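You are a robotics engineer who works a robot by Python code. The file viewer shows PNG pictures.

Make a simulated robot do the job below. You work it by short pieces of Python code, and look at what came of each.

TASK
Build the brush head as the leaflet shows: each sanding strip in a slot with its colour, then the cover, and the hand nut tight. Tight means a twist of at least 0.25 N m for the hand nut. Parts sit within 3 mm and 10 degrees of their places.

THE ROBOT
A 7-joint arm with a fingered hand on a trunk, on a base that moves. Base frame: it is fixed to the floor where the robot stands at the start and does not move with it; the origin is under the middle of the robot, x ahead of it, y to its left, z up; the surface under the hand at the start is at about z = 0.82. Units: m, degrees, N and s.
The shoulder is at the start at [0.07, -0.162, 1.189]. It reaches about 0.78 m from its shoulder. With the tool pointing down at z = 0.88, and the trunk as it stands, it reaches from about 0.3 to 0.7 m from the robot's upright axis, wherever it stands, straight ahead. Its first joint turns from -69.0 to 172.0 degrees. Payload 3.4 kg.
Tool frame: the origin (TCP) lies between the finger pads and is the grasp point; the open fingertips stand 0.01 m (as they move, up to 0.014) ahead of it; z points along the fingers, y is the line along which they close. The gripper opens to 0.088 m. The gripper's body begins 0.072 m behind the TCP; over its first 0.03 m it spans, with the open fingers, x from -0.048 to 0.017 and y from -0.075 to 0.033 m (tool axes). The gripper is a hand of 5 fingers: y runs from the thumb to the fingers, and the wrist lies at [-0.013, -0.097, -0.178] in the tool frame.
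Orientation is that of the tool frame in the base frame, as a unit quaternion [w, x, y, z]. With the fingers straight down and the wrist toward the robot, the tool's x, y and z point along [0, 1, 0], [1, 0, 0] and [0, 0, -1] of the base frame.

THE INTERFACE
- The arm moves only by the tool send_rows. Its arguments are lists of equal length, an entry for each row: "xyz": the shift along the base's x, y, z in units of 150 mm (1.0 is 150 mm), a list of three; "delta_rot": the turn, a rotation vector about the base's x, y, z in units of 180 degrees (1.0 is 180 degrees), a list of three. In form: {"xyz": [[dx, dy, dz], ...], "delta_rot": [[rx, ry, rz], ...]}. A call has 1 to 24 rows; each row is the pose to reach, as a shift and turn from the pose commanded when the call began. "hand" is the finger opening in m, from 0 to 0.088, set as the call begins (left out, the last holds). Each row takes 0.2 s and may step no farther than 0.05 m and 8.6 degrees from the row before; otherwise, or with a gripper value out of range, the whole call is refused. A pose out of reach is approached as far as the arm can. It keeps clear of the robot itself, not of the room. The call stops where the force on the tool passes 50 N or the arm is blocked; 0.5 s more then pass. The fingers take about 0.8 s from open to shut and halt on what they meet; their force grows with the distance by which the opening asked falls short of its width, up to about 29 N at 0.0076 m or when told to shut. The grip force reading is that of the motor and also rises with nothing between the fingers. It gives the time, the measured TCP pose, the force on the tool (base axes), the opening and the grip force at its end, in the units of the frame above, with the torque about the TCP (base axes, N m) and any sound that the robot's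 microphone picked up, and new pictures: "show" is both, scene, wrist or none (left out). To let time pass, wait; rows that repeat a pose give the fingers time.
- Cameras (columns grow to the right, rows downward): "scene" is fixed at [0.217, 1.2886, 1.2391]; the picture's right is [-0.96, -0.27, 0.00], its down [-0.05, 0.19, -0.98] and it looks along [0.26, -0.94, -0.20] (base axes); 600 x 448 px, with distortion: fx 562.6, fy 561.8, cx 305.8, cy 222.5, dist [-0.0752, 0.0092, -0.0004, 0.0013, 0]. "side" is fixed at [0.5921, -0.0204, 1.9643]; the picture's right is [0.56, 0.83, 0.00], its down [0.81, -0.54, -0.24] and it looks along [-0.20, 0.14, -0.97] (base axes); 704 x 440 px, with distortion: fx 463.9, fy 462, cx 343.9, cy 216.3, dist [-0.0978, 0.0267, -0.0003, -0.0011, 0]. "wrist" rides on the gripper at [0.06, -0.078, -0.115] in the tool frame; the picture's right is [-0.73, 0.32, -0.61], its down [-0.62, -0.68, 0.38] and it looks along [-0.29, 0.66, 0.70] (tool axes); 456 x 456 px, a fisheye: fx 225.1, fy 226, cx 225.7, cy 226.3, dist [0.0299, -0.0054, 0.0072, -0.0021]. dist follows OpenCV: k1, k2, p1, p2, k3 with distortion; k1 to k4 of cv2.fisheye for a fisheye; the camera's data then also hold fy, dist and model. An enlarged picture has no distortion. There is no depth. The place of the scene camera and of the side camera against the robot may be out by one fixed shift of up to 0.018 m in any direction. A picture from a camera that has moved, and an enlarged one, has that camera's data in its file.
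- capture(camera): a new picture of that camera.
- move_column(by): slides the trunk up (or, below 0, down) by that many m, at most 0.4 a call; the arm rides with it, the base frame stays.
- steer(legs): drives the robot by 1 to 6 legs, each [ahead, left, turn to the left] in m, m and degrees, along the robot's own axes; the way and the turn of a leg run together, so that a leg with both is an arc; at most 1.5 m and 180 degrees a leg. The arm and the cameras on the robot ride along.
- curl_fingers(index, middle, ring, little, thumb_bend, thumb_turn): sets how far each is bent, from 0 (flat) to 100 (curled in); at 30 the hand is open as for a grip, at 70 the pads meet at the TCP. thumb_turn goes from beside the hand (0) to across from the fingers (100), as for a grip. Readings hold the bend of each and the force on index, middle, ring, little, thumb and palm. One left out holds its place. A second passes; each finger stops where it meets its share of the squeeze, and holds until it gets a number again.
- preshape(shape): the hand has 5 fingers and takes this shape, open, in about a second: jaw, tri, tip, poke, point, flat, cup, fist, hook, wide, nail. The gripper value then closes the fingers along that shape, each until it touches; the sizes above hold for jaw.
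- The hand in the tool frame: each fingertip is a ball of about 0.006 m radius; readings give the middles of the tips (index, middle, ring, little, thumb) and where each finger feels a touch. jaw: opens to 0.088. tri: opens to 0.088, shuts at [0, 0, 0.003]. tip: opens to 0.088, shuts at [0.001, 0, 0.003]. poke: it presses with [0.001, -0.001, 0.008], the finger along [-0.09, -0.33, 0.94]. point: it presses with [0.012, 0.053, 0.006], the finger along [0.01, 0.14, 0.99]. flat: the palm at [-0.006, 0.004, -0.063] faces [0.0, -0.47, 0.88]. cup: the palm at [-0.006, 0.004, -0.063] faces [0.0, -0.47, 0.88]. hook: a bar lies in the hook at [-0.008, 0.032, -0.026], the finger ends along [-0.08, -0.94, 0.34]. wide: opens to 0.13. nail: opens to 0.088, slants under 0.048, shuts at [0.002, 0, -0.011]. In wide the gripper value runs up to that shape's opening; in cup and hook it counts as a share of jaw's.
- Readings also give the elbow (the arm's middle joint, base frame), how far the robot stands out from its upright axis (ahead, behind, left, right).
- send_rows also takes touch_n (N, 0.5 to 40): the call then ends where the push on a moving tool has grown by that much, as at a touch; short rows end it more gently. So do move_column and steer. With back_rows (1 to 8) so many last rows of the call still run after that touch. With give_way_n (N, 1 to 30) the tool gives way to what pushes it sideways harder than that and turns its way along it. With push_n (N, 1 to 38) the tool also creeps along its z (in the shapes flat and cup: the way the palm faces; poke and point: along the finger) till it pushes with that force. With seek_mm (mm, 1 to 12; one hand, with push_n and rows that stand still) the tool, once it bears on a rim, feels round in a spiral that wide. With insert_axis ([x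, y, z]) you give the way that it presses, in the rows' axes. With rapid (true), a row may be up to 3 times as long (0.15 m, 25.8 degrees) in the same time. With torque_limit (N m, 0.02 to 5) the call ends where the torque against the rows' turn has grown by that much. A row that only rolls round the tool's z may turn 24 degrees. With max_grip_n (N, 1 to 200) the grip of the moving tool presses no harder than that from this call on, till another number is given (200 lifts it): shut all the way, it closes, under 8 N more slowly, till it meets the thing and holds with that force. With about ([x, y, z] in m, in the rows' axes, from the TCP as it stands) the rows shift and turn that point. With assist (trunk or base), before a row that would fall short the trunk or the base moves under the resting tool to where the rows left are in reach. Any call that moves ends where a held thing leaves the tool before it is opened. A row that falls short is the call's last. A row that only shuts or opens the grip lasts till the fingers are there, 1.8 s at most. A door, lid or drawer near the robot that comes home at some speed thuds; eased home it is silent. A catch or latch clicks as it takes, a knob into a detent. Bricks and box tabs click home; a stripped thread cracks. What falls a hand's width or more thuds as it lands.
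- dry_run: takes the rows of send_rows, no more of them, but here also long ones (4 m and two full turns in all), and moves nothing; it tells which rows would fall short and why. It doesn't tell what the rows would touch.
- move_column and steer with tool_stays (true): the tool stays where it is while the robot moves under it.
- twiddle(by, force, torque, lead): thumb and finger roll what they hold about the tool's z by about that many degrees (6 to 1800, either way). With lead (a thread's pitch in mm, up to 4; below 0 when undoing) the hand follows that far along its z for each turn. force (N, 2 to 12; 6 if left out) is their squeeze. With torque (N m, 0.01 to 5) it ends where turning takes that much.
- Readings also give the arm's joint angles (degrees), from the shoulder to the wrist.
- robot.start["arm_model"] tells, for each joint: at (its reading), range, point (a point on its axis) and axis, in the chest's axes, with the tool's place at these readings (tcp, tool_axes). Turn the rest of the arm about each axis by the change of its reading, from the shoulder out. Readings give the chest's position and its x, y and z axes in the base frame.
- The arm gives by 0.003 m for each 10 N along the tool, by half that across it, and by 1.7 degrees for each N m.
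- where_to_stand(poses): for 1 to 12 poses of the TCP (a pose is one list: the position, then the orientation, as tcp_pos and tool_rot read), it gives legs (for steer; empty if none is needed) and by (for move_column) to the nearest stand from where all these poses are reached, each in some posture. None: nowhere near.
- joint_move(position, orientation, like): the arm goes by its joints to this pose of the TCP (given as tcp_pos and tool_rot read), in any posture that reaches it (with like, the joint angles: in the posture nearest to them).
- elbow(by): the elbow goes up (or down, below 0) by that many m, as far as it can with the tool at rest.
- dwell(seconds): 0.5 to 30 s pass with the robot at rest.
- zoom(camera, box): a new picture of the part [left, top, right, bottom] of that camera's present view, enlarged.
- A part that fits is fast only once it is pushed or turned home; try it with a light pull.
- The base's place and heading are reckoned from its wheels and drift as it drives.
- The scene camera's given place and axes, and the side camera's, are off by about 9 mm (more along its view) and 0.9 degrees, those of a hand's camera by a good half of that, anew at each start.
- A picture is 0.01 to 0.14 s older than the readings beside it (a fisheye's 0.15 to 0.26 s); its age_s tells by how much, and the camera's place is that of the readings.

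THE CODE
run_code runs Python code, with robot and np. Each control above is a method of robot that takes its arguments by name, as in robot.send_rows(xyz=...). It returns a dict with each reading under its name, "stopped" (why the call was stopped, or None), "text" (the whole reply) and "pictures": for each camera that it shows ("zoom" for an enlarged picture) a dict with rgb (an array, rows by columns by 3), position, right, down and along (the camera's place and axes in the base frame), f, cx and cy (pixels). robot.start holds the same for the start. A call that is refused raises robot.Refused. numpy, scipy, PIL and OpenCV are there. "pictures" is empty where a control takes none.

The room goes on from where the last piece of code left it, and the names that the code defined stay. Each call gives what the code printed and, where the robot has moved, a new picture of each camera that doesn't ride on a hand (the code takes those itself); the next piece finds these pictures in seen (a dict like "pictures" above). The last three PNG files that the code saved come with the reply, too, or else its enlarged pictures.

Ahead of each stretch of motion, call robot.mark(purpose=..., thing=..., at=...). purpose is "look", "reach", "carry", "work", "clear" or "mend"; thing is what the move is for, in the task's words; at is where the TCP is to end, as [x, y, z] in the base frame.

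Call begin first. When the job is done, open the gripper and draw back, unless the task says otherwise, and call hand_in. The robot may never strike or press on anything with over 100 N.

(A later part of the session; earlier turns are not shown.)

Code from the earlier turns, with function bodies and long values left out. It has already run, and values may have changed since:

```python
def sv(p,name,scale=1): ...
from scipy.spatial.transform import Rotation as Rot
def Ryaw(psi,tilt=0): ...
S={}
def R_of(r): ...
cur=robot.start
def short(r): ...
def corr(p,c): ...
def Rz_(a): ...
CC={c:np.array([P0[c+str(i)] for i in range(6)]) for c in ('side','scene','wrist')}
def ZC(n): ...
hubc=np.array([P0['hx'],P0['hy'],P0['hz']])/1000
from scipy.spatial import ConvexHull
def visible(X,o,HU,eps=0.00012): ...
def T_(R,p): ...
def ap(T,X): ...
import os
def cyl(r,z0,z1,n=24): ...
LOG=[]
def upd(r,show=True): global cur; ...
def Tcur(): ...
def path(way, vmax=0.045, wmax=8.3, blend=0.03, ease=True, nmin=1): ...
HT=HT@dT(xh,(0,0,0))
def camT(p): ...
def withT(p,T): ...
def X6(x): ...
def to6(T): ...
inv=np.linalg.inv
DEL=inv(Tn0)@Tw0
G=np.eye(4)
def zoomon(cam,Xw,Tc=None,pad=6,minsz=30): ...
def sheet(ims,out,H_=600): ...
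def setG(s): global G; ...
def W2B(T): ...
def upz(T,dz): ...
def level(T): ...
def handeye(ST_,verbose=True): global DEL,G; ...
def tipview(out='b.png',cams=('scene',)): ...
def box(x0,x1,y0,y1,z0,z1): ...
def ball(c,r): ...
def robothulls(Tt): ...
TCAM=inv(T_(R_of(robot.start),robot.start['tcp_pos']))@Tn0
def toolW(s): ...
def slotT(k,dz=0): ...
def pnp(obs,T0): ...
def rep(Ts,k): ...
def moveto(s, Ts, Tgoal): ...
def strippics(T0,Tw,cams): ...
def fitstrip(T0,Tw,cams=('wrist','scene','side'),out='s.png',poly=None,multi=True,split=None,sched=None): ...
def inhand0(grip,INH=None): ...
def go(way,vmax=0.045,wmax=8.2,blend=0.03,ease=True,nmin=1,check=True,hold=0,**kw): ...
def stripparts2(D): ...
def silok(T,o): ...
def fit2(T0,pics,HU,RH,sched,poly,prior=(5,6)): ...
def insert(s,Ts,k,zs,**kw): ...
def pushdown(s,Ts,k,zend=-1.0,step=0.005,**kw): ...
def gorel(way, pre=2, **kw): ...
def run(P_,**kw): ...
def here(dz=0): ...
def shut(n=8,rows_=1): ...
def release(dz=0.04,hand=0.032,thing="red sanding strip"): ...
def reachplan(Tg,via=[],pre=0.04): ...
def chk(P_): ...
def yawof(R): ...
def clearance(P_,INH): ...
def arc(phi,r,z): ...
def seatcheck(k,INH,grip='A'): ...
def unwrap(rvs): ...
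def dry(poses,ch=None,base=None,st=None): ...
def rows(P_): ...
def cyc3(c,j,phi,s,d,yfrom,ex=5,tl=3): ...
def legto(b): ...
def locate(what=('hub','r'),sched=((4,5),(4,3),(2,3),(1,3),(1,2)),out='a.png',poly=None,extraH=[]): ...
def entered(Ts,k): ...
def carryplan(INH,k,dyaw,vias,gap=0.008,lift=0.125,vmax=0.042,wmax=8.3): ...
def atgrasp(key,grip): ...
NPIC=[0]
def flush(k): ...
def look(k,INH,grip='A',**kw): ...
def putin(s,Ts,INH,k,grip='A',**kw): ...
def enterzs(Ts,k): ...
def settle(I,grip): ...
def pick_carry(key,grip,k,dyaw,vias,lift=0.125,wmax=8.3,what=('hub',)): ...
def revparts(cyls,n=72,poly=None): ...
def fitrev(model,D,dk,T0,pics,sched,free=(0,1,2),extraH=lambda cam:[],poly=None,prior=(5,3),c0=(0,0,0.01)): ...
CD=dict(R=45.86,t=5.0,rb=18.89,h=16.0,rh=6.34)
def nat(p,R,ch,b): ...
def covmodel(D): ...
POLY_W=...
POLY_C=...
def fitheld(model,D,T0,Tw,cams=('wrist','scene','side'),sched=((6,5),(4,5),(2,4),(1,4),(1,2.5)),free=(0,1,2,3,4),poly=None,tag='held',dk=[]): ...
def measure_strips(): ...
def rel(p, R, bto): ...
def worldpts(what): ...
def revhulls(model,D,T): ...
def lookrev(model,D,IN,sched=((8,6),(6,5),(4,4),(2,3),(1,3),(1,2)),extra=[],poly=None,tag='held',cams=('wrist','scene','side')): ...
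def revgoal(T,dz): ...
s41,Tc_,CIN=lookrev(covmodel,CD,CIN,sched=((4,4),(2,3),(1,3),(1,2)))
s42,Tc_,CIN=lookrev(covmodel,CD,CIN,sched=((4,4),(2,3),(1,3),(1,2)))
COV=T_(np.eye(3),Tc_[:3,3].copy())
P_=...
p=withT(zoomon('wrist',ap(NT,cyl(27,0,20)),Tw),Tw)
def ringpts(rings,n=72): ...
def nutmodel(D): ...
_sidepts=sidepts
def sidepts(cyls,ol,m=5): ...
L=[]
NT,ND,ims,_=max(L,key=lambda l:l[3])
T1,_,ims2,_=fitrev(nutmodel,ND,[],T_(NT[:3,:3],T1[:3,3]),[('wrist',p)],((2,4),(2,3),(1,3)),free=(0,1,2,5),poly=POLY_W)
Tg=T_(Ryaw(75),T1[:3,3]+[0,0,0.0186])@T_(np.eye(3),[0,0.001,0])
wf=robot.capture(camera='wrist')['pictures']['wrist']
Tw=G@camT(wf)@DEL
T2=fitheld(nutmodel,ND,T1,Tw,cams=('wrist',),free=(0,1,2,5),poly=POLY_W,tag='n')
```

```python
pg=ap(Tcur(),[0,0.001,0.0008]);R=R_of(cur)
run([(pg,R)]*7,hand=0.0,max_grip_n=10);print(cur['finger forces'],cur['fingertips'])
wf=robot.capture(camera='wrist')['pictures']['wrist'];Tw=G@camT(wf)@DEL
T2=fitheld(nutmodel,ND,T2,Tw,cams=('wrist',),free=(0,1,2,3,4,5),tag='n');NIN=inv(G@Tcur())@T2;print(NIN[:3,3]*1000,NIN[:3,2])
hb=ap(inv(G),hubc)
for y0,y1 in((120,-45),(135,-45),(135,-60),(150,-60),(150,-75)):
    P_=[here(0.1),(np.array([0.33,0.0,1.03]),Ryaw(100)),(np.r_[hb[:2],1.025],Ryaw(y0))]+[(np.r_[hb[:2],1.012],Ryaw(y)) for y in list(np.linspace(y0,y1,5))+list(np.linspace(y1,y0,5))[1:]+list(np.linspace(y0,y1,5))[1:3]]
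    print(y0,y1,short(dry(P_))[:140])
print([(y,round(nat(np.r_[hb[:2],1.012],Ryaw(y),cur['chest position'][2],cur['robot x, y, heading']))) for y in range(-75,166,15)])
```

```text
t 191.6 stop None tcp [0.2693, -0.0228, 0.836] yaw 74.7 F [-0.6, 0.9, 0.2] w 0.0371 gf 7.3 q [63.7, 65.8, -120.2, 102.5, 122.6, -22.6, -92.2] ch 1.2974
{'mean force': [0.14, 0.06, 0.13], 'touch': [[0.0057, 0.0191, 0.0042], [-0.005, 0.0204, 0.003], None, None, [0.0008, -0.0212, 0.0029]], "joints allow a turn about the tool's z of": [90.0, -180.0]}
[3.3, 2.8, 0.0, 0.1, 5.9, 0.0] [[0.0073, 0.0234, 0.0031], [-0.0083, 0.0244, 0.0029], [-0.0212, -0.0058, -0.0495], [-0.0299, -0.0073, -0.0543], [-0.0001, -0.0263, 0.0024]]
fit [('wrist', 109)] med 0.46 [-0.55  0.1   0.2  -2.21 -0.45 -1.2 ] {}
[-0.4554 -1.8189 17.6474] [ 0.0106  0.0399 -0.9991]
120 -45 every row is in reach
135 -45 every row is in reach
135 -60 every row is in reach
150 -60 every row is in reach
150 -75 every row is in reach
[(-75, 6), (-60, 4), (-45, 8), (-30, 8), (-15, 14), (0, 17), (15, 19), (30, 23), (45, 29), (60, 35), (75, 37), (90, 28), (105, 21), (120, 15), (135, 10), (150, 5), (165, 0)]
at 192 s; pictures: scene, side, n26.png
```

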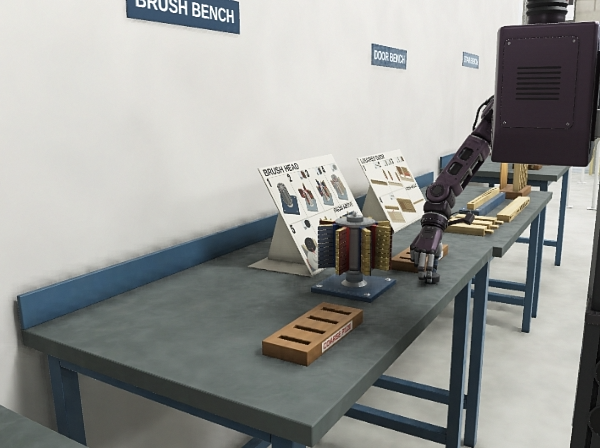

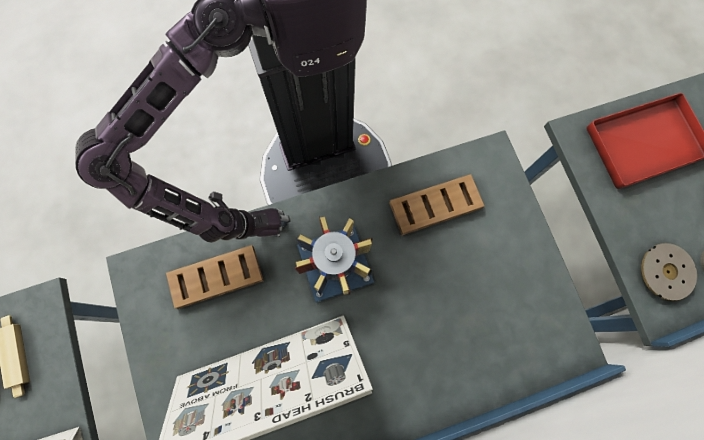

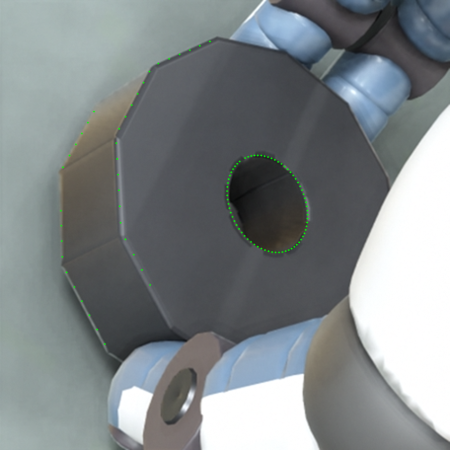

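```python
T2=fitheld(nutmodel,ND,T_(Rz_(to6(T2)[5]),T2[:3,3]),Tw,cams=('wrist',),free=(0,1,2,5),tag='n');NIN=inv(G@Tcur())@T2;print(NIN[:3,3]*1000)
Tt=T_(Ryaw(135),[0,0,0]);Tt[:3,3]=hubc+[0,0,0.0257+0.008]-Tt[:3,:3]@NIN[:3,3];pe,Re=W2B(Tt);p0,R0=here()
robot.mark(purpose="carry",thing="hand nut",at=(pe-[0,0,0.01]).tolist())
P_=[here(0.003),here(0.012)]+path([here(0.05),(p0+[0.015,0.01,0.17],Ryaw(92)),(np.array([0.37,0.02,1.045]),Ryaw(115)),(pe+[0,0,0.014],Re)],0.04,8.2,0.03,ease=False)+[(pe+[0,0,0.005],Re)]+[(pe,Re)]*3
print(len(P_));run(chk(P_));print(cur['finger forces'],cur['fingertips'])
COVH=revhulls(covmodel,CD,COV)
s50,Tn_,NIN=lookrev(nutmodel,ND,NIN,extra=COVH,tag='n')
```

```text
fit [('wrist', 113)] med 0.82 [ 0.17  1.02 -0.61  0.    0.    1.04] {}
[-0.3439 -0.7951 18.2634]
16
t 195.6 stop None tcp [0.4398, 0.0575, 1.0234] yaw 134.4 F [0.1, 0.4, -0.3] w 0.0362 gf 10.2 q [90.6, 29.9, -114.4, 78.9, 132.2, -78.0, -113.2] ch 1.3129
{'mean force': [-0.34, 0.01, -0.65], 'touch': [[0.0072, 0.0197, 0.003], [-0.005, 0.0194, 0.0029], None, None, [0.0009, -0.0211, 0.0034]], "joints allow a turn about the tool's z of": [80.0, -40.0]}
[4.7, 3.9, 0.0, 0.0, 8.2, 0.1] [[0.007, 0.0233, 0.0029], [-0.0083, 0.0244, 0.0029], [-0.0208, -0.0041, -0.0552], [-0.031, -0.0044, -0.0587], [0.0003, -0.0255, 0.0031]]
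n [1101] med 0.27 cam change [ 0.96  0.11 -0.02 -0.11  0.09 -0.12]
fit [('wrist', 103), ('scene', 66)] med 0.47 [-2.62  0.19 -1.12 -1.35  1.39  0.  ] {}
underside vs hub top (world axes) [ 1.41 -2.63 33.35] tilt [-0.75  2.52] in hand [ 2.4 -1.6 19.4] [-1.4  2. ]
at 196 s; pictures: scene, side, n27.png, loc28.png, n29.png
```

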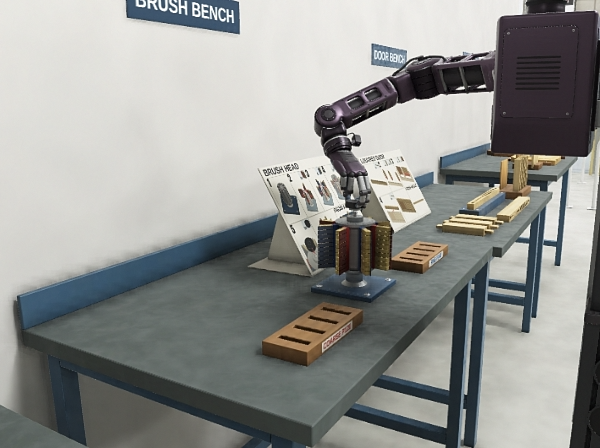

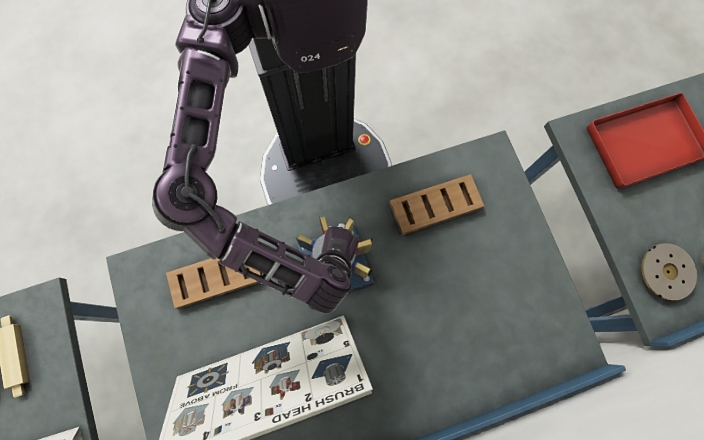

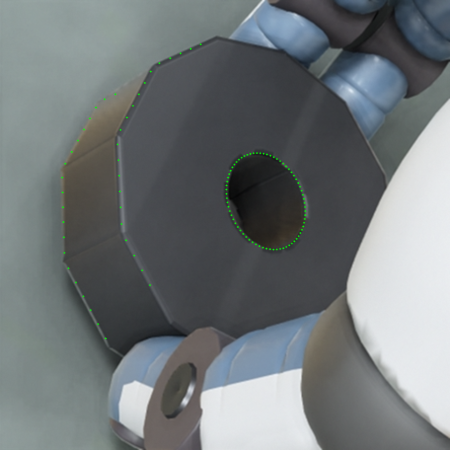

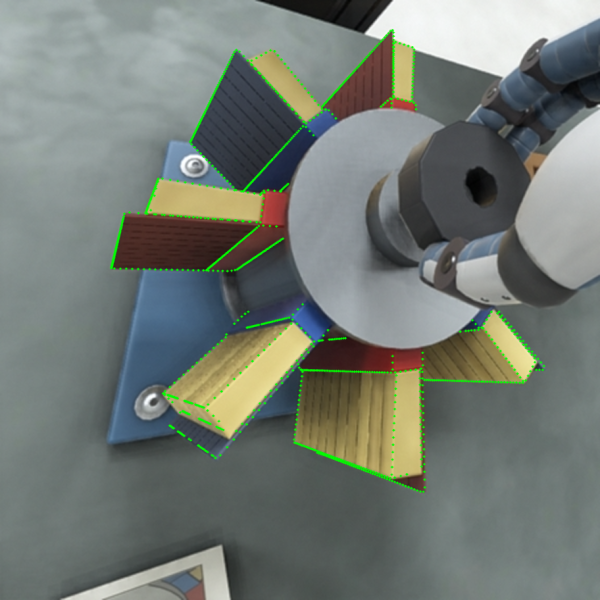

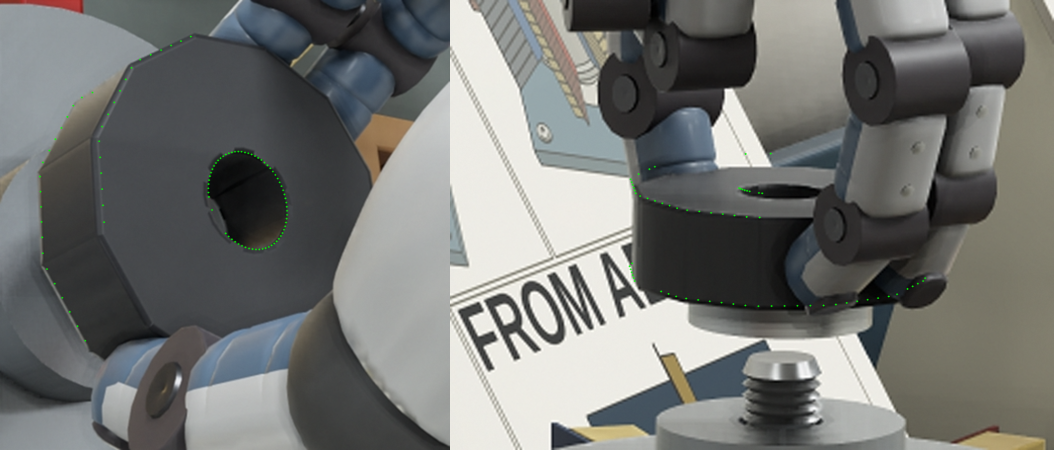

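```python
ND.update(rn=14.0,zb=-0.8)
def nutmodel(D): return [(D['R'],D['z0'],'p'),(D['R'],D['h'],'p'),(D['rh'],D['h']),(D['rn'],D['zb'])],[(D['R']-0.05,D['z0'],D['h']),(D['rn'],D['zb'],D['z0'])]
def sidepts(cyls,ol,m=5): return _sidepts(cyls if cyls[0][0]>30 else cyls[1:],ol,m)
POLY_N=np.array([(395,590),(402,562),(462,556),(484,545),(490,515),(500,492),(478,478),(455,466),(432,470),(430,455),(455,412),(505,365),(580,335),(700,365),(820,410),(912,360),(912,912),(800,860),(710,745),(685,645),(620,575),(515,625),(440,628),(400,615)])/2
def fitnut(T0,Tw,dk=[],yaws=(-10,0,10),cams=('wrist','scene','side'),free=(0,1,2,3,4,5),poly=None):
    Tt=Tw@inv(DEL)@inv(TCAM);RH=robothulls(Tt)[2:];V=cyl(24,-2,20);pics=[];ft=np.array(cur['fingertips'])+[0,0,0.003]
    for i in(0,1,4):RH.append(ConvexHull(ap(Tt,np.vstack([ball(ft[i],0.007),ball(ft[i]+[0,np.sign(ft[i][1])*0.010,-0.035],0.010)]))).equations)
    for cam in cams:
        if cam!='wrist' and visible(ap(T0,V),corr(S[cam],CC[cam])['position'],RH).mean()<0.15:continue
        p=zoomon(cam,ap(T0,V),Tw,pad=6 if cam=='wrist' else 2,minsz=22);pics.append((cam,withT(p,Tw) if cam=='wrist' else corr(p,CC[cam])))
    import io,contextlib
    L=[]
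    for a in yaws:
        with contextlib.redirect_stdout(io.StringIO()) as f:
            o=fitrev(nutmodel,ND,dk,T0@X6([0,0,0,0,0,a]),pics,((6,4),(4,4),(2,4),(2,2.5)),free=free,extraH=lambda cam:[] if cam=='wrist' else RH+COVH,poly=POLY_N if poly is None else poly,prior=(5,6))
        L.append(o+(f.getvalue(),))
    T,D,ims,sc_,txt=max(L,key=lambda l:l[3]);print(txt,end='');NPIC[0]+=1;sheet(ims,f'n{NPIC[0]}.png',450)
    print('nut vs hub top',((T[:3,3]-HT[:3,3])*1000).round(2),'tilt',np.degrees(T[:2,2]).round(2),'yaw mod 30 %.1f'%(np.degrees(np.arctan2(T[1,0],T[0,0]))%30));return T,D
Tn_,D_=fitnut(Tn_,s50['Tw'],dk=['rn','zb']);NIN=inv(toolW(s50))@Tn_;print(NIN[:3,3]*1000,np.degrees(NIN[:2,2]))
```

```text
fit [('wrist', 130), ('scene', 139)] med 0.51 [ 0.73  1.12 -0.94  1.48 -2.44  1.04] {'rn': 14.09, 'zb': -1.1}
nut vs hub top [ 0.77 -1.   32.34] tilt [-0.6  -0.34] yaw mod 30 2.2
[ 1.7036 -0.0307 20.3587] [ 0.5303 -0.1492]
at 196 s; pictures: n30.png
```

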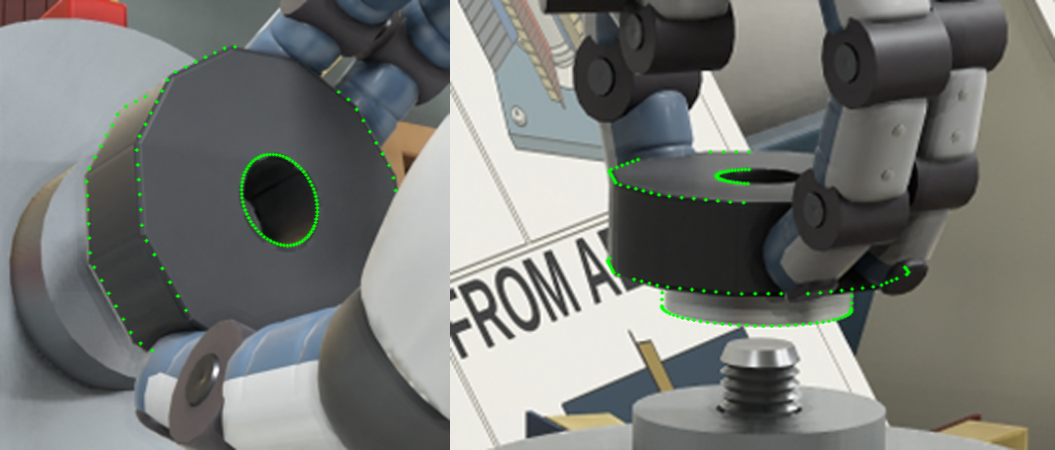

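```python
ND.update(rn=14.05,zb=-1.1)
P_=[moveto(s50,Tn_,revgoal(Tn_,z/1000)) for z in(31,29,27.5,26,24.5,23,21.5,20,18.5,17)]
run(chk(P_),touch_n=3);print(cur['finger forces'],cur['wrist_torque'],cur['text'][-300:])
def looknut(NIN,**kw):
    s=locate(('head',),sched=((4,4),(2,3),(1,3),(1,2)),poly=POLY_C,extraH=revhulls(nutmodel,ND,G@Tcur()@NIN)+COVH,out='loc.png');os.remove('loc.png');setG(s)
    T,_=fitnut(toolW(s)@NIN,s['Tw'],**kw);I=inv(toolW(s))@T;print('in hand',(I[:3,3]*1000).round(1),np.degrees(I[:2,2]).round(1));return s,T,I
s51,Tn_,NIN=looknut(NIN)
```

```text
t 197.8 stop stopped in row 8: the force on the tool changed by as much as was asked; the commanded pose now lies on the row's line, as far along as the tool got tcp [0.4391, 0.0577, 1.014] yaw 134.4 F [2.0, -0.8, 0.9] w 0.0354 gf 10.3 q [88.7, 28.5, -115.3, 76.7, 132.2, -77.2, -114.4] ch 1.3211
{'touch': [[0.0066, 0.0196, 0.0024], [-0.005, 0.0202, 0.0036], None, None, [0.0009, -0.0224, 0.003]], "joints allow a turn about the tool's z of": [80.0, -70.0], 'stopped in row 8': "the force on the tool changed by as much as was asked; the commanded pose now lies on the row's line, as far along as the tool got"}
[4.5, 3.3, 0.0, 0.0, 9.3, 0.0] [-0.01, -0.01, 0.02] .261, 0.261, 0.364]
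chest position: [0.0349, 0.2661, 1.3211]
chest axes: [[0.9663, -0.2576, -0.0012], [0.2576, 0.9663, 0.0015], [0.0008, -0.0018, 1.0]]
stopped in row 8: the force on the tool changed by as much as was asked; the commanded pose now lies on the row's line, as far along as the tool got
n [1113] med 0.29 cam change [-1.27 -0.21  0.39  0.01 -0.03  0.  ]
fit [('wrist', 131), ('scene', 131)] med 0.37 [-0.52 -0.19  0.37 -0.54  0.25 -0.49] {}
nut vs hub top [-0.1   0.13 24.15] tilt [-0.18  0.25] yaw mod 30 1.8
in hand [ 2.2 -0.5 20. ] [0.5 0.4]
at 198 s; pictures: scene, side, n31.png
```

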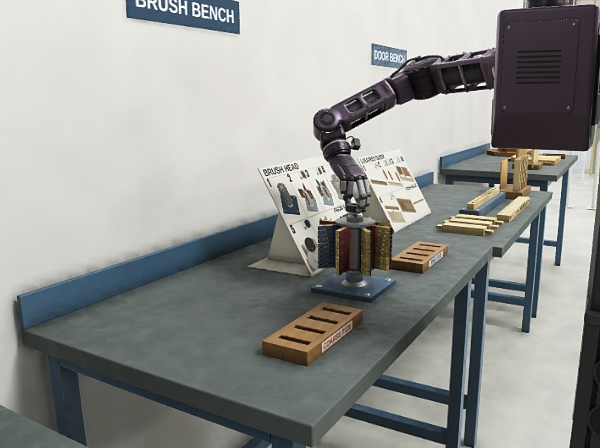

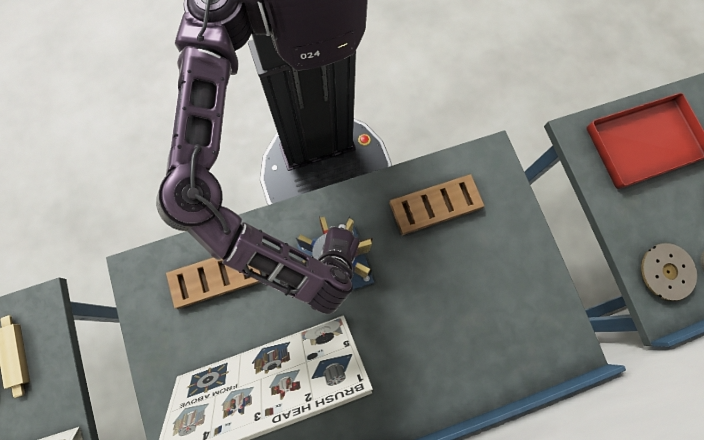

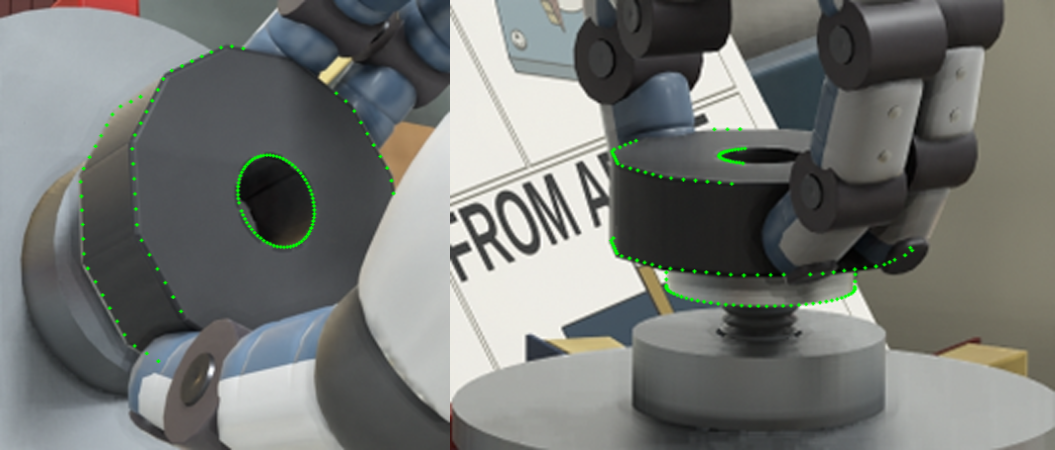

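```python
def turnrows(deg,n,dz=0,about=None,ease=True):
    st=np.ones(n)
    if ease and n>4:st[0]=st[-1]=0.55
    t=np.cumsum(st)/st.sum()
    d=dict(xyz=[[0,0,float(dz*u/0.15)] for u in t],delta_rot=[[0,0,float(deg*u/180)] for u in t])
    if about is not None:d['about']=[float(a) for a in about]
    return d
def axis_from_tcp(s):
    Gs=s['Tw']@inv(s['Tn']@DEL);a=ap(inv(Gs),hubc)-np.array(cur['tcp_pos']);a[2]=0;return a
ab=axis_from_tcp(s51);print(ab)
kw=turnrows(-190,24,dz=-0.0009,about=ab);print(short(robot.dry_run(**kw)))
robot.mark(purpose="work",thing="hand nut",at=(np.array(cur['tcp_pos'])-[0,0,0.007]).tolist())
upd(robot.send_rows(**kw,push_n=3,torque_limit=0.2));print(cur['finger forces'],cur['wrist_torque'],cur['fingertips']);print([l for l in cur['text'].split('\n') if ':' not in l or 'sound' in l or 'heard' in l])
s52,Tn_,NIN=looknut(NIN)
```

```text
[ 0.0001 -0.0003  0.    ]
every row is in reach
t 203.0 stop None tcp [0.4369, 0.0568, 1.013] yaw -55.6 F [-0.6, -4.6, 1.7] w 0.0378 gf 10.6 q [100.5, 20.2, -132.4, 119.7, 54.9, -82.0, 150.3] ch 1.3219
{'touch': [[0.0061, 0.021, 0.0028], [-0.0066, 0.0208, 0.0031], None, None, [0.0007, -0.021, 0.0027]], "joints allow a turn about the tool's z of": [50.0, -90.0]}
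[5.7, 4.7, 0.1, 0.0, 8.1, 0.0] [-0.04, -0.05, 0.03] [[0.008, 0.0251, 0.0031], [-0.0086, 0.0254, 0.0033], [-0.0208, -0.0041, -0.0552], [-0.031, -0.0044, -0.0587], [-0.0003, -0.026, 0.0018]]
[]
n [1115] med 0.35 cam change [ 1.65  2.38 -1.08  1.03 -0.73 -1.5 ]
fit [('wrist', 123), ('scene', 182), ('side', 31)] med 0.47 [ 1.35  1.32  1.37  0.78 -0.26  2.04] {}
nut vs hub top [ 0.18 -0.2  23.12] tilt [-0.5  -0.25] yaw mod 30 25.8
in hand [ 1.3  1.3 18.6] [ 0.5 -0.4]
at 203 s; pictures: scene, side, n32.png
```

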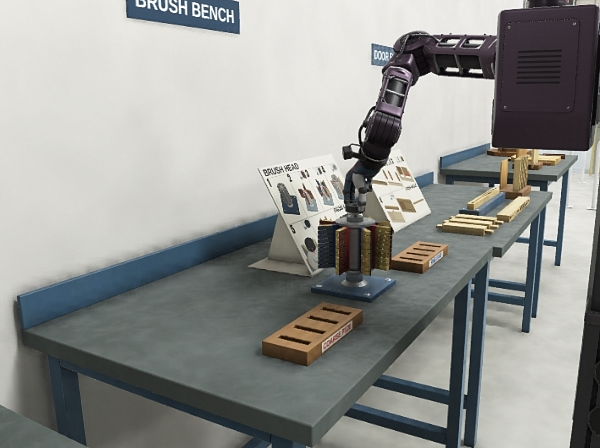

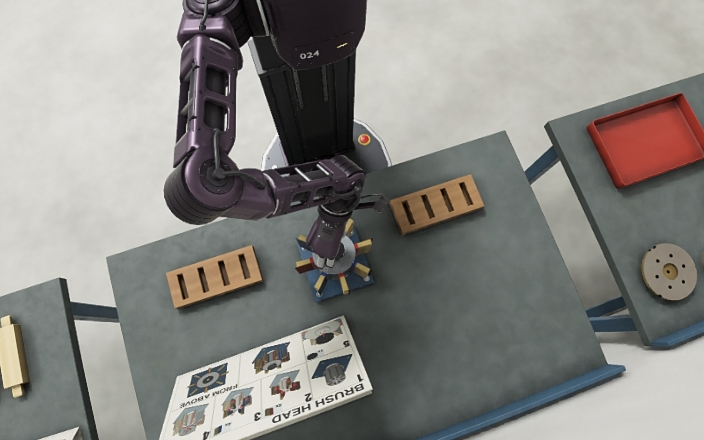

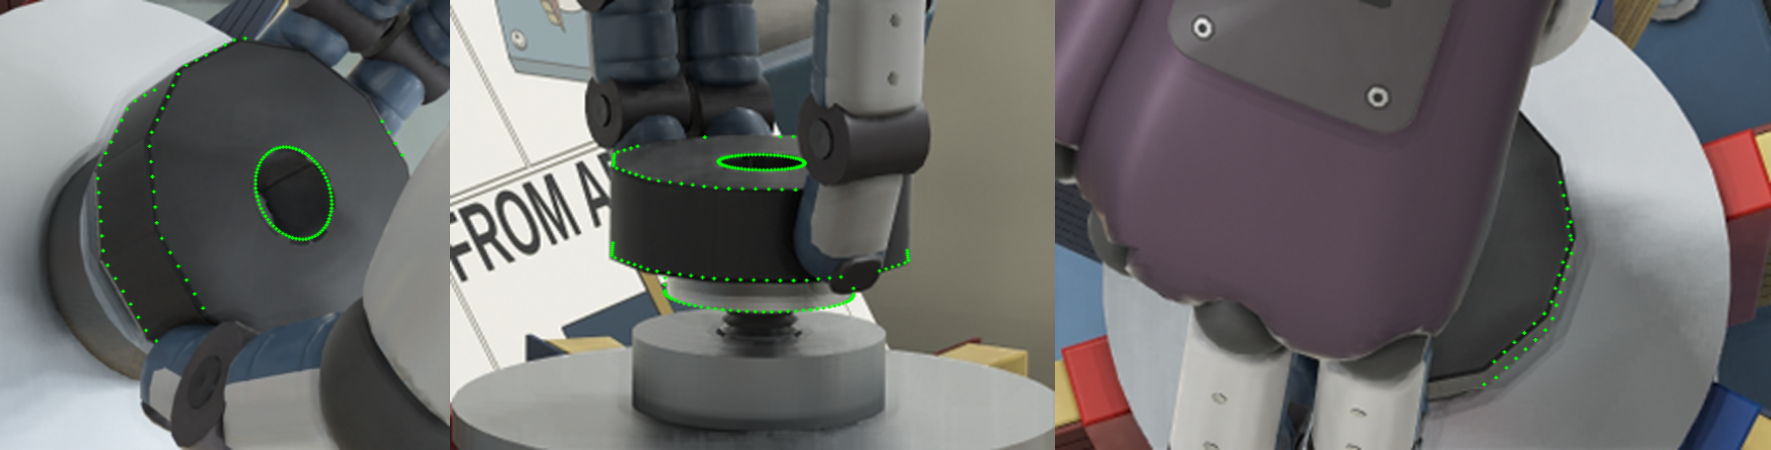

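```python
print(R_of(cur)[:,2],R_of(LOG[-2])[:,2])
def stroke_rows(deg,n,dz=0,lead=1,tail=0):
    d=turnrows(deg,n,dz)
    return dict(xyz=[[0,0,0]]*lead+d['xyz']+[d['xyz'][-1]]*tail,delta_rot=[[0,0,0]]*lead+d['delta_rot']+[d['delta_rot'][-1]]*tail)
def brief():
    print('   F',cur['contact_force'],'T',cur['wrist_torque'],'ff',cur['finger forces'],[l for l in cur['text'].split('\n') if 'sound' in l or 'heard' in l or 'click' in l or 'crack' in l])
def back(deg,dz=0,tail=0):
    kw=stroke_rows(deg,int(np.ceil(deg/19))+1,dz,tail=tail);t=short(robot.dry_run(**kw));assert t.startswith('every'),t
    upd(robot.send_rows(**kw,hand=0.060));brief()
back(185,dz=-0.0005,tail=1)
s53=locate(('head',),sched=((4,4),(2,3),(1,3),(1,2)),poly=POLY_W,extraH=revhulls(nutmodel,ND,Tn_)+COVH,out='loc.png');os.remove('loc.png');setG(s53)
Tn_,_=fitnut(Tn_,s53['Tw'],poly=POLY_W);print('nut in tool',ap(inv(toolW(s53)),Tn_[:3,3])*1000,R_of(cur)[:,2])
```

```text
[ 0.0129  0.0124 -0.9998] [-0.0093 -0.0038 -1.    ]
t 208.0 stop None tcp [0.4377, 0.0588, 1.0142] yaw 129.3 F [0.0, -0.2, 0.5] w 0.0583 gf 0.1 q [87.5, 30.8, -112.6, 78.4, 130.9, -75.8, -109.5] ch 1.3162
{"joints allow a turn about the tool's z of": [70.0, -80.0]}
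   F [0.0, -0.2, 0.5] T [0.01, 0.02, 0.02] ff [0.1, 0.0, 0.0, 0.0, 0.1, 0.0] []
n [1094] med 0.28 cam change [-1.99 -1.7   2.43 -1.1   0.94  1.23]
fit [('wrist', 129), ('scene', 147)] med 0.32 [-0.19 -0.37  0.11 -0.08 -0.44 -4.22] {}
nut vs hub top [-0.07  0.11 23.23] tilt [-0.17  0.06] yaw mod 30 21.6
nut in tool [ 1.0066 -1.1478 17.6038] [-0.0151 -0.0054 -0.9999]
at 208 s; pictures: scene, side, n33.png
```

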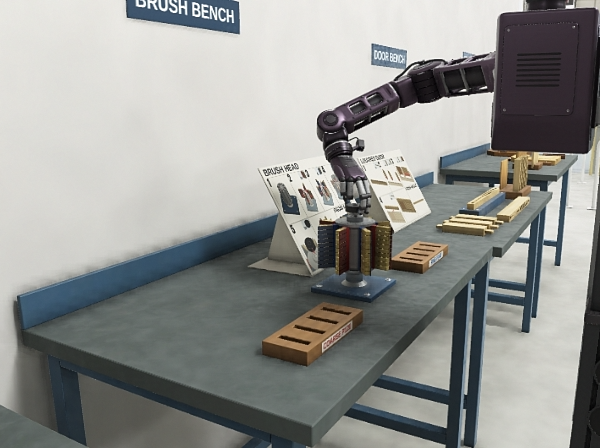

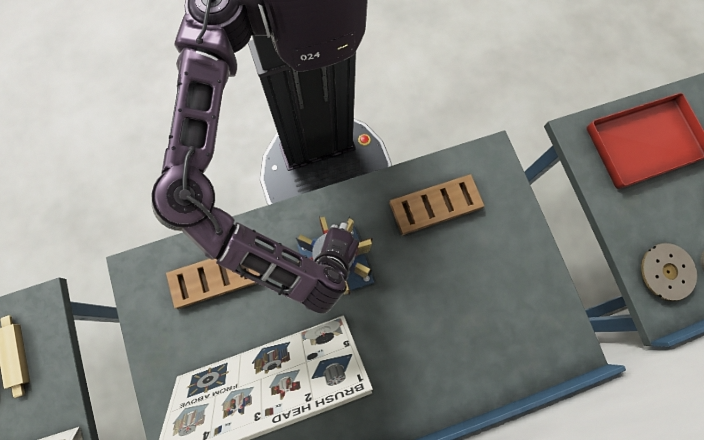

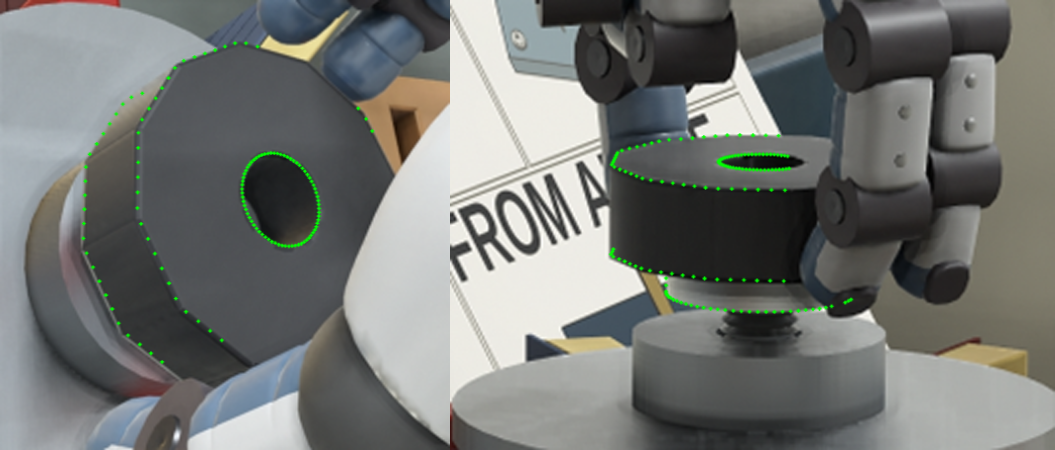

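```python
def turn(deg,n=12,dz=None,lim=0.15,grip=10,fix=None,tail=0):
    kw=stroke_rows(-deg,n,-deg/360*0.00175 if dz is None else dz,tail=tail)
    if fix is not None:
        dp,Rf=fix;kw['xyz']=[(np.array(v)+dp/0.15).tolist() for v in kw['xyz']]
        kw['delta_rot']=unwrap([(Rot.from_matrix(Rz_(v[2]*180)@Rf).as_rotvec()/np.pi).tolist() for v in kw['delta_rot']])
    t=short(robot.dry_run(**kw));assert t.startswith('every'),t
    r=upd(robot.send_rows(**kw,hand=0.0,max_grip_n=grip,torque_limit=lim));brief();return r
def nutheight(tag=True):
    global Tn_
    p=corr(zoomon('scene',ap(HT,cyl(26,12,46)),pad=1),CC['scene']);RH=robothulls(G@Tcur())[2:];ft=np.array(cur['fingertips'])+[0,0,0.003]
    for i in(0,1,4):RH.append(ConvexHull(ap(G@Tcur(),np.vstack([ball(ft[i],0.008),ball(ft[i]+[0,np.sign(ft[i][1])*0.010,-0.035],0.011)]))).equations)
    import io,contextlib;L=[]
    for z in np.arange(Tn_[2,3]-0.002,Tn_[2,3]+0.0006,0.0008):
      for a in(0,15):
        with contextlib.redirect_stdout(io.StringIO()):
            L.append(fitrev(nutmodel,ND,[],T_(Rz_(a),np.r_[HT[:2,3],z]),[('scene',p)],((2,3),(1,3)),free=(2,5),extraH=lambda cam:RH+COVH,prior=(5,10)))
    Tn_,_,ims,_=max(L,key=lambda l:l[3]);print('   nut origin above hub top %.2f (seated about 17.1)'%((Tn_[2,3]-HT[2,3])*1000));return ims[0]
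Rf=Ryaw(yawof(R_of(cur)))@R_of(cur).T;dp=R_of(cur)@np.array([0.0008,-0.0004,-0.001])
r=turn(180,fix=(dp,Rf));im1=nutheight()
if not r['stopped']:
    back(180);r=turn(180);im2=nutheight();sheet([im1,im2],'h1.png',400)
```

```text
t 211.6 stop None tcp [0.4391, 0.0565, 1.0121] yaw -50.6 F [1.3, 0.2, -0.6] w 0.0371 gf 7.9 q [101.6, 21.9, -131.8, 121.1, 53.5, -81.0, 145.1] ch 1.3143
{'touch': [[0.0064, 0.0209, 0.0034], [-0.009, 0.0204, 0.0034], None, None, [0.0012, -0.0224, 0.0022]], "joints allow a turn about the tool's z of": [60.0, -90.0]}
   F [1.3, 0.2, -0.6] T [0.0, -0.02, 0.06] ff [4.7, 4.6, 0.0, 0.1, 9.2, 0.0] []
   nut origin above hub top 22.59 (seated about 17.1)
t 216.0 stop None tcp [0.4378, 0.0568, 1.0129] yaw 129.4 F [0.5, 0.4, 0.0] w 0.0611 gf 0.1 q [85.9, 31.8, -110.1, 78.9, 128.9, -76.1, -109.4] ch 1.32
{"joints allow a turn about the tool's z of": [70.0, -80.0]}
   F [0.5, 0.4, 0.0] T [0.01, -0.01, -0.02] ff [0.0, 0.1, 0.1, 0.1, 0.1, 0.1] []
t 220.3 stop None tcp [0.4388, 0.0573, 1.0127] yaw -50.5 F [0.9, -2.7, 1.1] w 0.0364 gf 9.9 q [101.0, 21.6, -132.2, 120.9, 52.6, -81.1, 145.7] ch 1.3163
{'touch': [[0.0064, 0.021, 0.0032], [-0.0083, 0.021, 0.0038], None, None, [0.0, -0.0216, 0.0019]], "joints allow a turn about the tool's z of": [60.0, -90.0]}
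   F [0.9, -2.7, 1.1] T [-0.04, -0.03, 0.06] ff [5.3, 5.9, 0.0, 0.1, 8.7, 0.0] []
   nut origin above hub top 21.74 (seated about 17.1)
at 220 s; pictures: scene, side, h1.png
```

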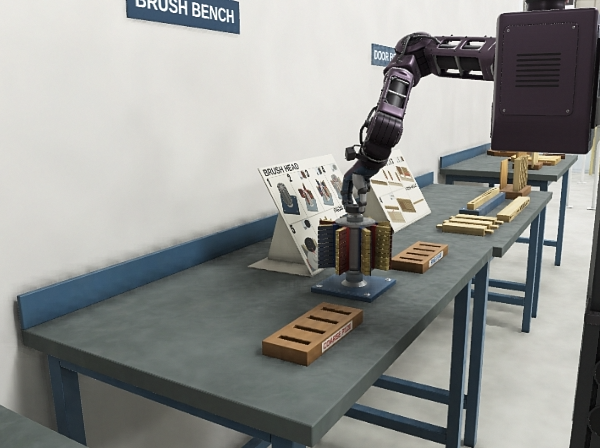

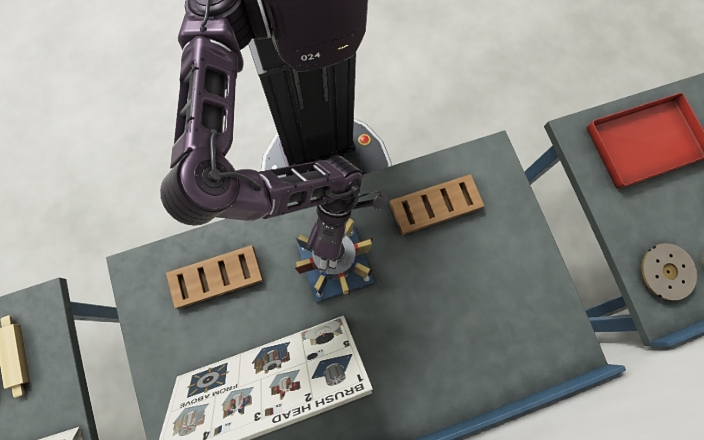

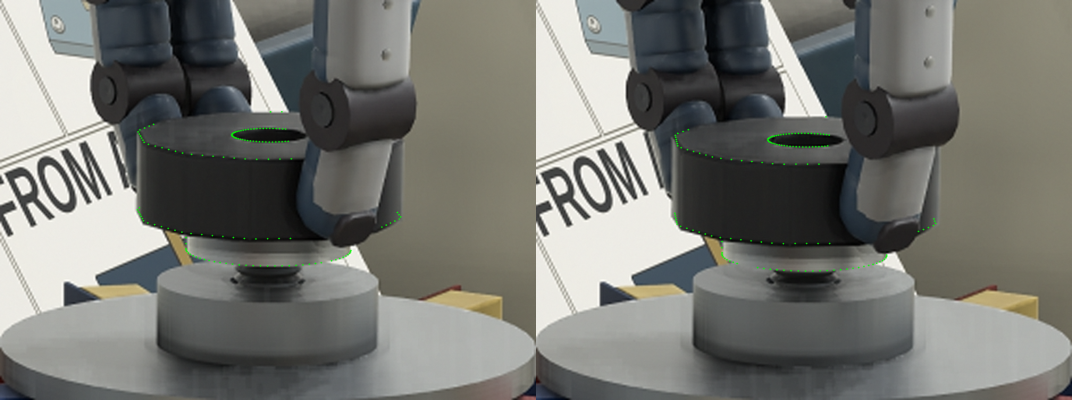

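```python
robot.mark(purpose="work",thing="hand nut",at=[0.4388,0.0573,1.0101])
ims=[]
for i in range(3):
    back(180); r=turn(180); print(r['stopped'],cur['tcp_pos'],cur['gripper_width']); ims.append(nutheight())
    if r['stopped']: break
sheet(ims,'nutrun_c1.png',400)
```

```text
t 224.6 stop None tcp [0.4387, 0.0577, 1.0106] yaw 129.5 F [-0.3, 0.3, -0.1] w 0.0599 gf 0.0 q [86.4, 31.6, -111.0, 79.0, 129.3, -75.6, -109.4] ch 1.3185
{"joints allow a turn about the tool's z of": [70.0, -80.0]}
   F [-0.3, 0.3, -0.1] T [0.01, -0.02, 0.0] ff [0.0, 0.0, 0.0, 0.1, 0.0, 0.1] []
t 228.8 stop None tcp [0.4383, 0.0573, 1.0094] yaw -50.6 F [-0.9, -2.7, 0.7] w 0.0372 gf 9.8 q [100.2, 21.3, -132.6, 120.5, 52.0, -80.8, 146.2] ch 1.3218
{'touch': [[0.0075, 0.0216, 0.0032], [-0.0072, 0.0223, 0.0032], None, None, [0.0012, -0.0211, 0.0019]], "joints allow a turn about the tool's z of": [60.0, -90.0]}
   F [-0.9, -2.7, 0.7] T [0.0, -0.01, 0.04] ff [5.5, 5.1, 0.1, 0.0, 8.9, 0.0] []
None [0.4383, 0.0573, 1.0094] 0.0372
   nut origin above hub top 20.83 (seated about 17.1)
t 233.1 stop None tcp [0.4373, 0.0585, 1.0104] yaw 129.5 F [0.2, 0.2, -0.4] w 0.0612 gf 0.0 q [87.5, 31.8, -112.0, 79.8, 130.1, -75.1, -109.3] ch 1.3149
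{"joints allow a turn about the tool's z of": [70.0, -80.0]}
   F [0.2, 0.2, -0.4] T [0.03, -0.01, 0.0] ff [0.1, 0.0, 0.0, 0.0, 0.0, 0.0] []
t 237.4 stop None tcp [0.439, 0.0556, 1.0107] yaw -50.6 F [1.7, -3.0, 0.1] w 0.0359 gf 10.0 q [100.6, 21.3, -132.7, 120.5, 52.4, -80.9, 145.9] ch 1.319
{'touch': [[0.0074, 0.0197, 0.0035], [-0.0074, 0.0214, 0.0036], None, None, [0.0015, -0.0221, 0.003]], "joints allow a turn about the tool's z of": [60.0, -90.0]}
   F [1.7, -3.0, 0.1] T [-0.01, 0.0, 0.04] ff [5.3, 6.1, 0.0, 0.0, 8.8, 0.0] []
None [0.439, 0.0556, 1.0107] 0.0359
   nut origin above hub top 19.95 (seated about 17.1)
t 242.1 stop None tcp [0.4387, 0.058, 1.009] yaw 129.3 F [-0.1, -0.1, 0.1] w 0.0604 gf 0.1 q [88.0, 31.6, -112.8, 79.5, 131.0, -74.9, -109.9] ch 1.3124
{"joints allow a turn about the tool's z of": [70.0, -80.0]}
   F [-0.1, -0.1, 0.1] T [0.03, -0.02, -0.04] ff [0.1, 0.0, 0.1, 0.0, 0.1, 0.1] []
t 246.6 stop None tcp [0.4377, 0.056, 1.0092] yaw -50.6 F [0.9, -0.5, 0.7] w 0.0364 gf 10.2 q [101.6, 21.8, -132.4, 121.3, 52.9, -81.1, 145.8] ch 1.3116
{'touch': [[0.0067, 0.0213, 0.0041], [-0.0076, 0.021, 0.0031], None, None, [0.0009, -0.022, 0.0018]], "joints allow a turn about the tool's z of": [60.0, -90.0]}
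   F [0.9, -0.5, 0.7] T [-0.02, 0.01, 0.02] ff [5.1, 5.1, 0.1, 0.0, 9.3, 0.0] []
None [0.4377, 0.056, 1.0092] 0.0364
   nut origin above hub top 19.10 (seated about 17.1)
at 247 s; pictures: scene, side, nutrun_c1.png
```

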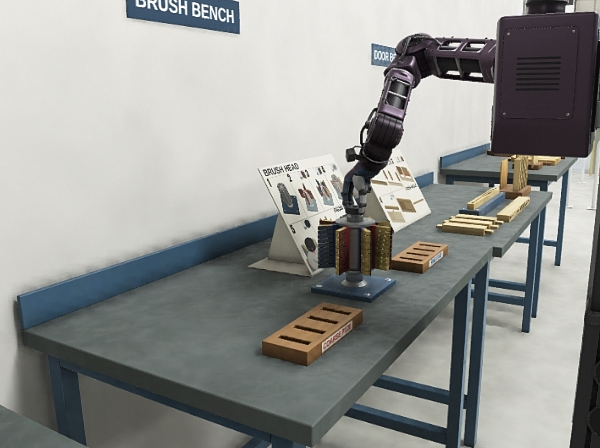

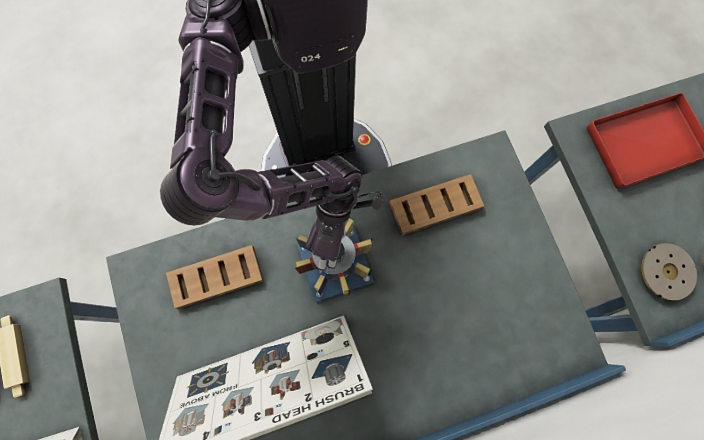

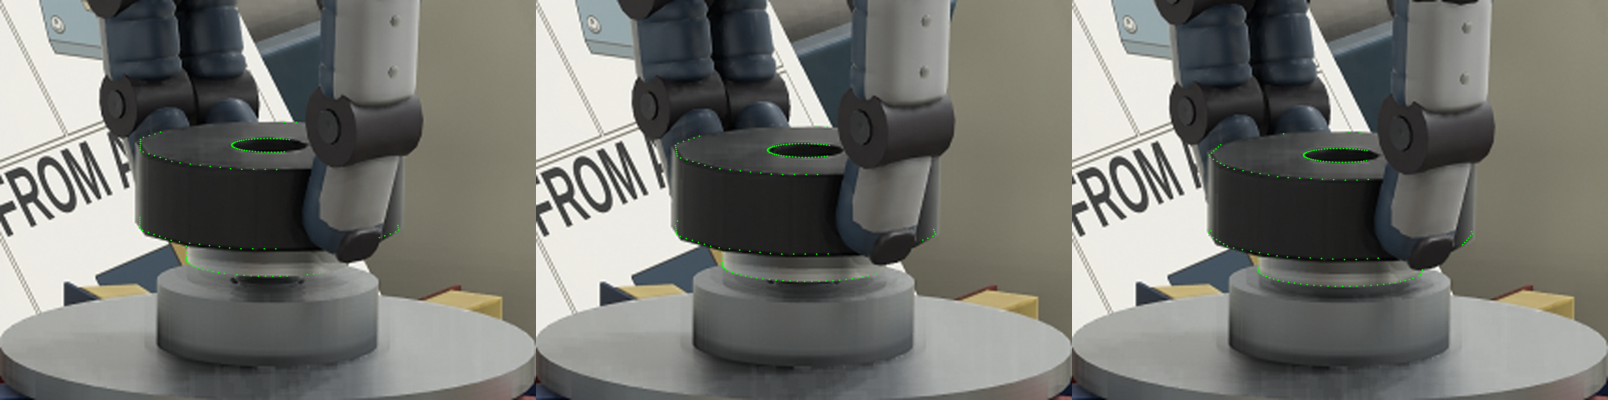

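```python
robot.mark(purpose="work",thing="hand nut",at=[0.4385,0.0570,1.0085])
ims=[]
for i in range(2):
    back(180); r=turn(180,grip=14); print(r['stopped'],cur['tcp_pos'],cur['gripper_width']); ims.append(nutheight())
    if r['stopped'] or abs(cur['wrist_torque'][2])>0.13: break
sheet(ims,'nutrun_c2.png',500)
```

```text
t 250.9 stop None tcp [0.439, 0.057, 1.0091] yaw 129.4 F [-1.0, 0.4, 0.0] w 0.0613 gf 0.1 q [87.1, 31.4, -111.9, 79.0, 130.2, -75.4, -109.7] ch 1.3139
{"joints allow a turn about the tool's z of": [70.0, -80.0]}
   F [-1.0, 0.4, 0.0] T [0.02, 0.0, -0.03] ff [0.0, 0.1, 0.0, 0.0, 0.0, 0.0] []
t 255.3 stop None tcp [0.4369, 0.0557, 1.0077] yaw -50.7 F [-3.1, -2.6, -0.3] w 0.035 gf 14.6 q [100.9, 21.5, -132.6, 120.8, 52.5, -80.9, 146.1] ch 1.3134
{'touch': [[0.0068, 0.02, 0.0027], [-0.0066, 0.0198, 0.003], None, None, [-0.0001, -0.0219, 0.0034]], "joints allow a turn about the tool's z of": [60.0, -90.0]}
   F [-3.1, -2.6, -0.3] T [0.02, 0.0, 0.07] ff [7.1, 7.5, 0.0, 0.1, 12.8, 0.1] []
None [0.4369, 0.0557, 1.0077] 0.035
   nut origin above hub top 18.27 (seated about 17.1)
t 259.6 stop None tcp [0.4384, 0.0578, 1.0084] yaw 129.7 F [-0.5, -0.4, -0.9] w 0.0614 gf 0.1 q [87.6, 31.6, -112.0, 79.5, 130.2, -75.3, -109.6] ch 1.3113
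{"joints allow a turn about the tool's z of": [70.0, -80.0]}
   F [-0.5, -0.4, -0.9] T [-0.01, 0.0, -0.01] ff [0.0, 0.0, 0.1, 0.0, 0.0, 0.0] []
t 264.0 stop None tcp [0.4378, 0.0559, 1.0063] yaw -50.6 F [-1.2, -3.0, 0.0] w 0.0345 gf 13.8 q [100.2, 21.7, -132.2, 120.5, 52.3, -81.4, 145.7] ch 1.3165
{'touch': [[0.0071, 0.0197, 0.0023], [-0.0061, 0.0201, 0.0025], None, None, [0.0008, -0.0218, 0.0021]], "joints allow a turn about the tool's z of": [60.0, -90.0]}
   F [-1.2, -3.0, 0.0] T [-0.03, 0.01, 0.05] ff [7.9, 7.1, 0.0, 0.0, 12.2, 0.0] []
None [0.4378, 0.0559, 1.0063] 0.0345
   nut origin above hub top 17.39 (seated about 17.1)
at 264 s; pictures: scene, side, nutrun_c2.png
```

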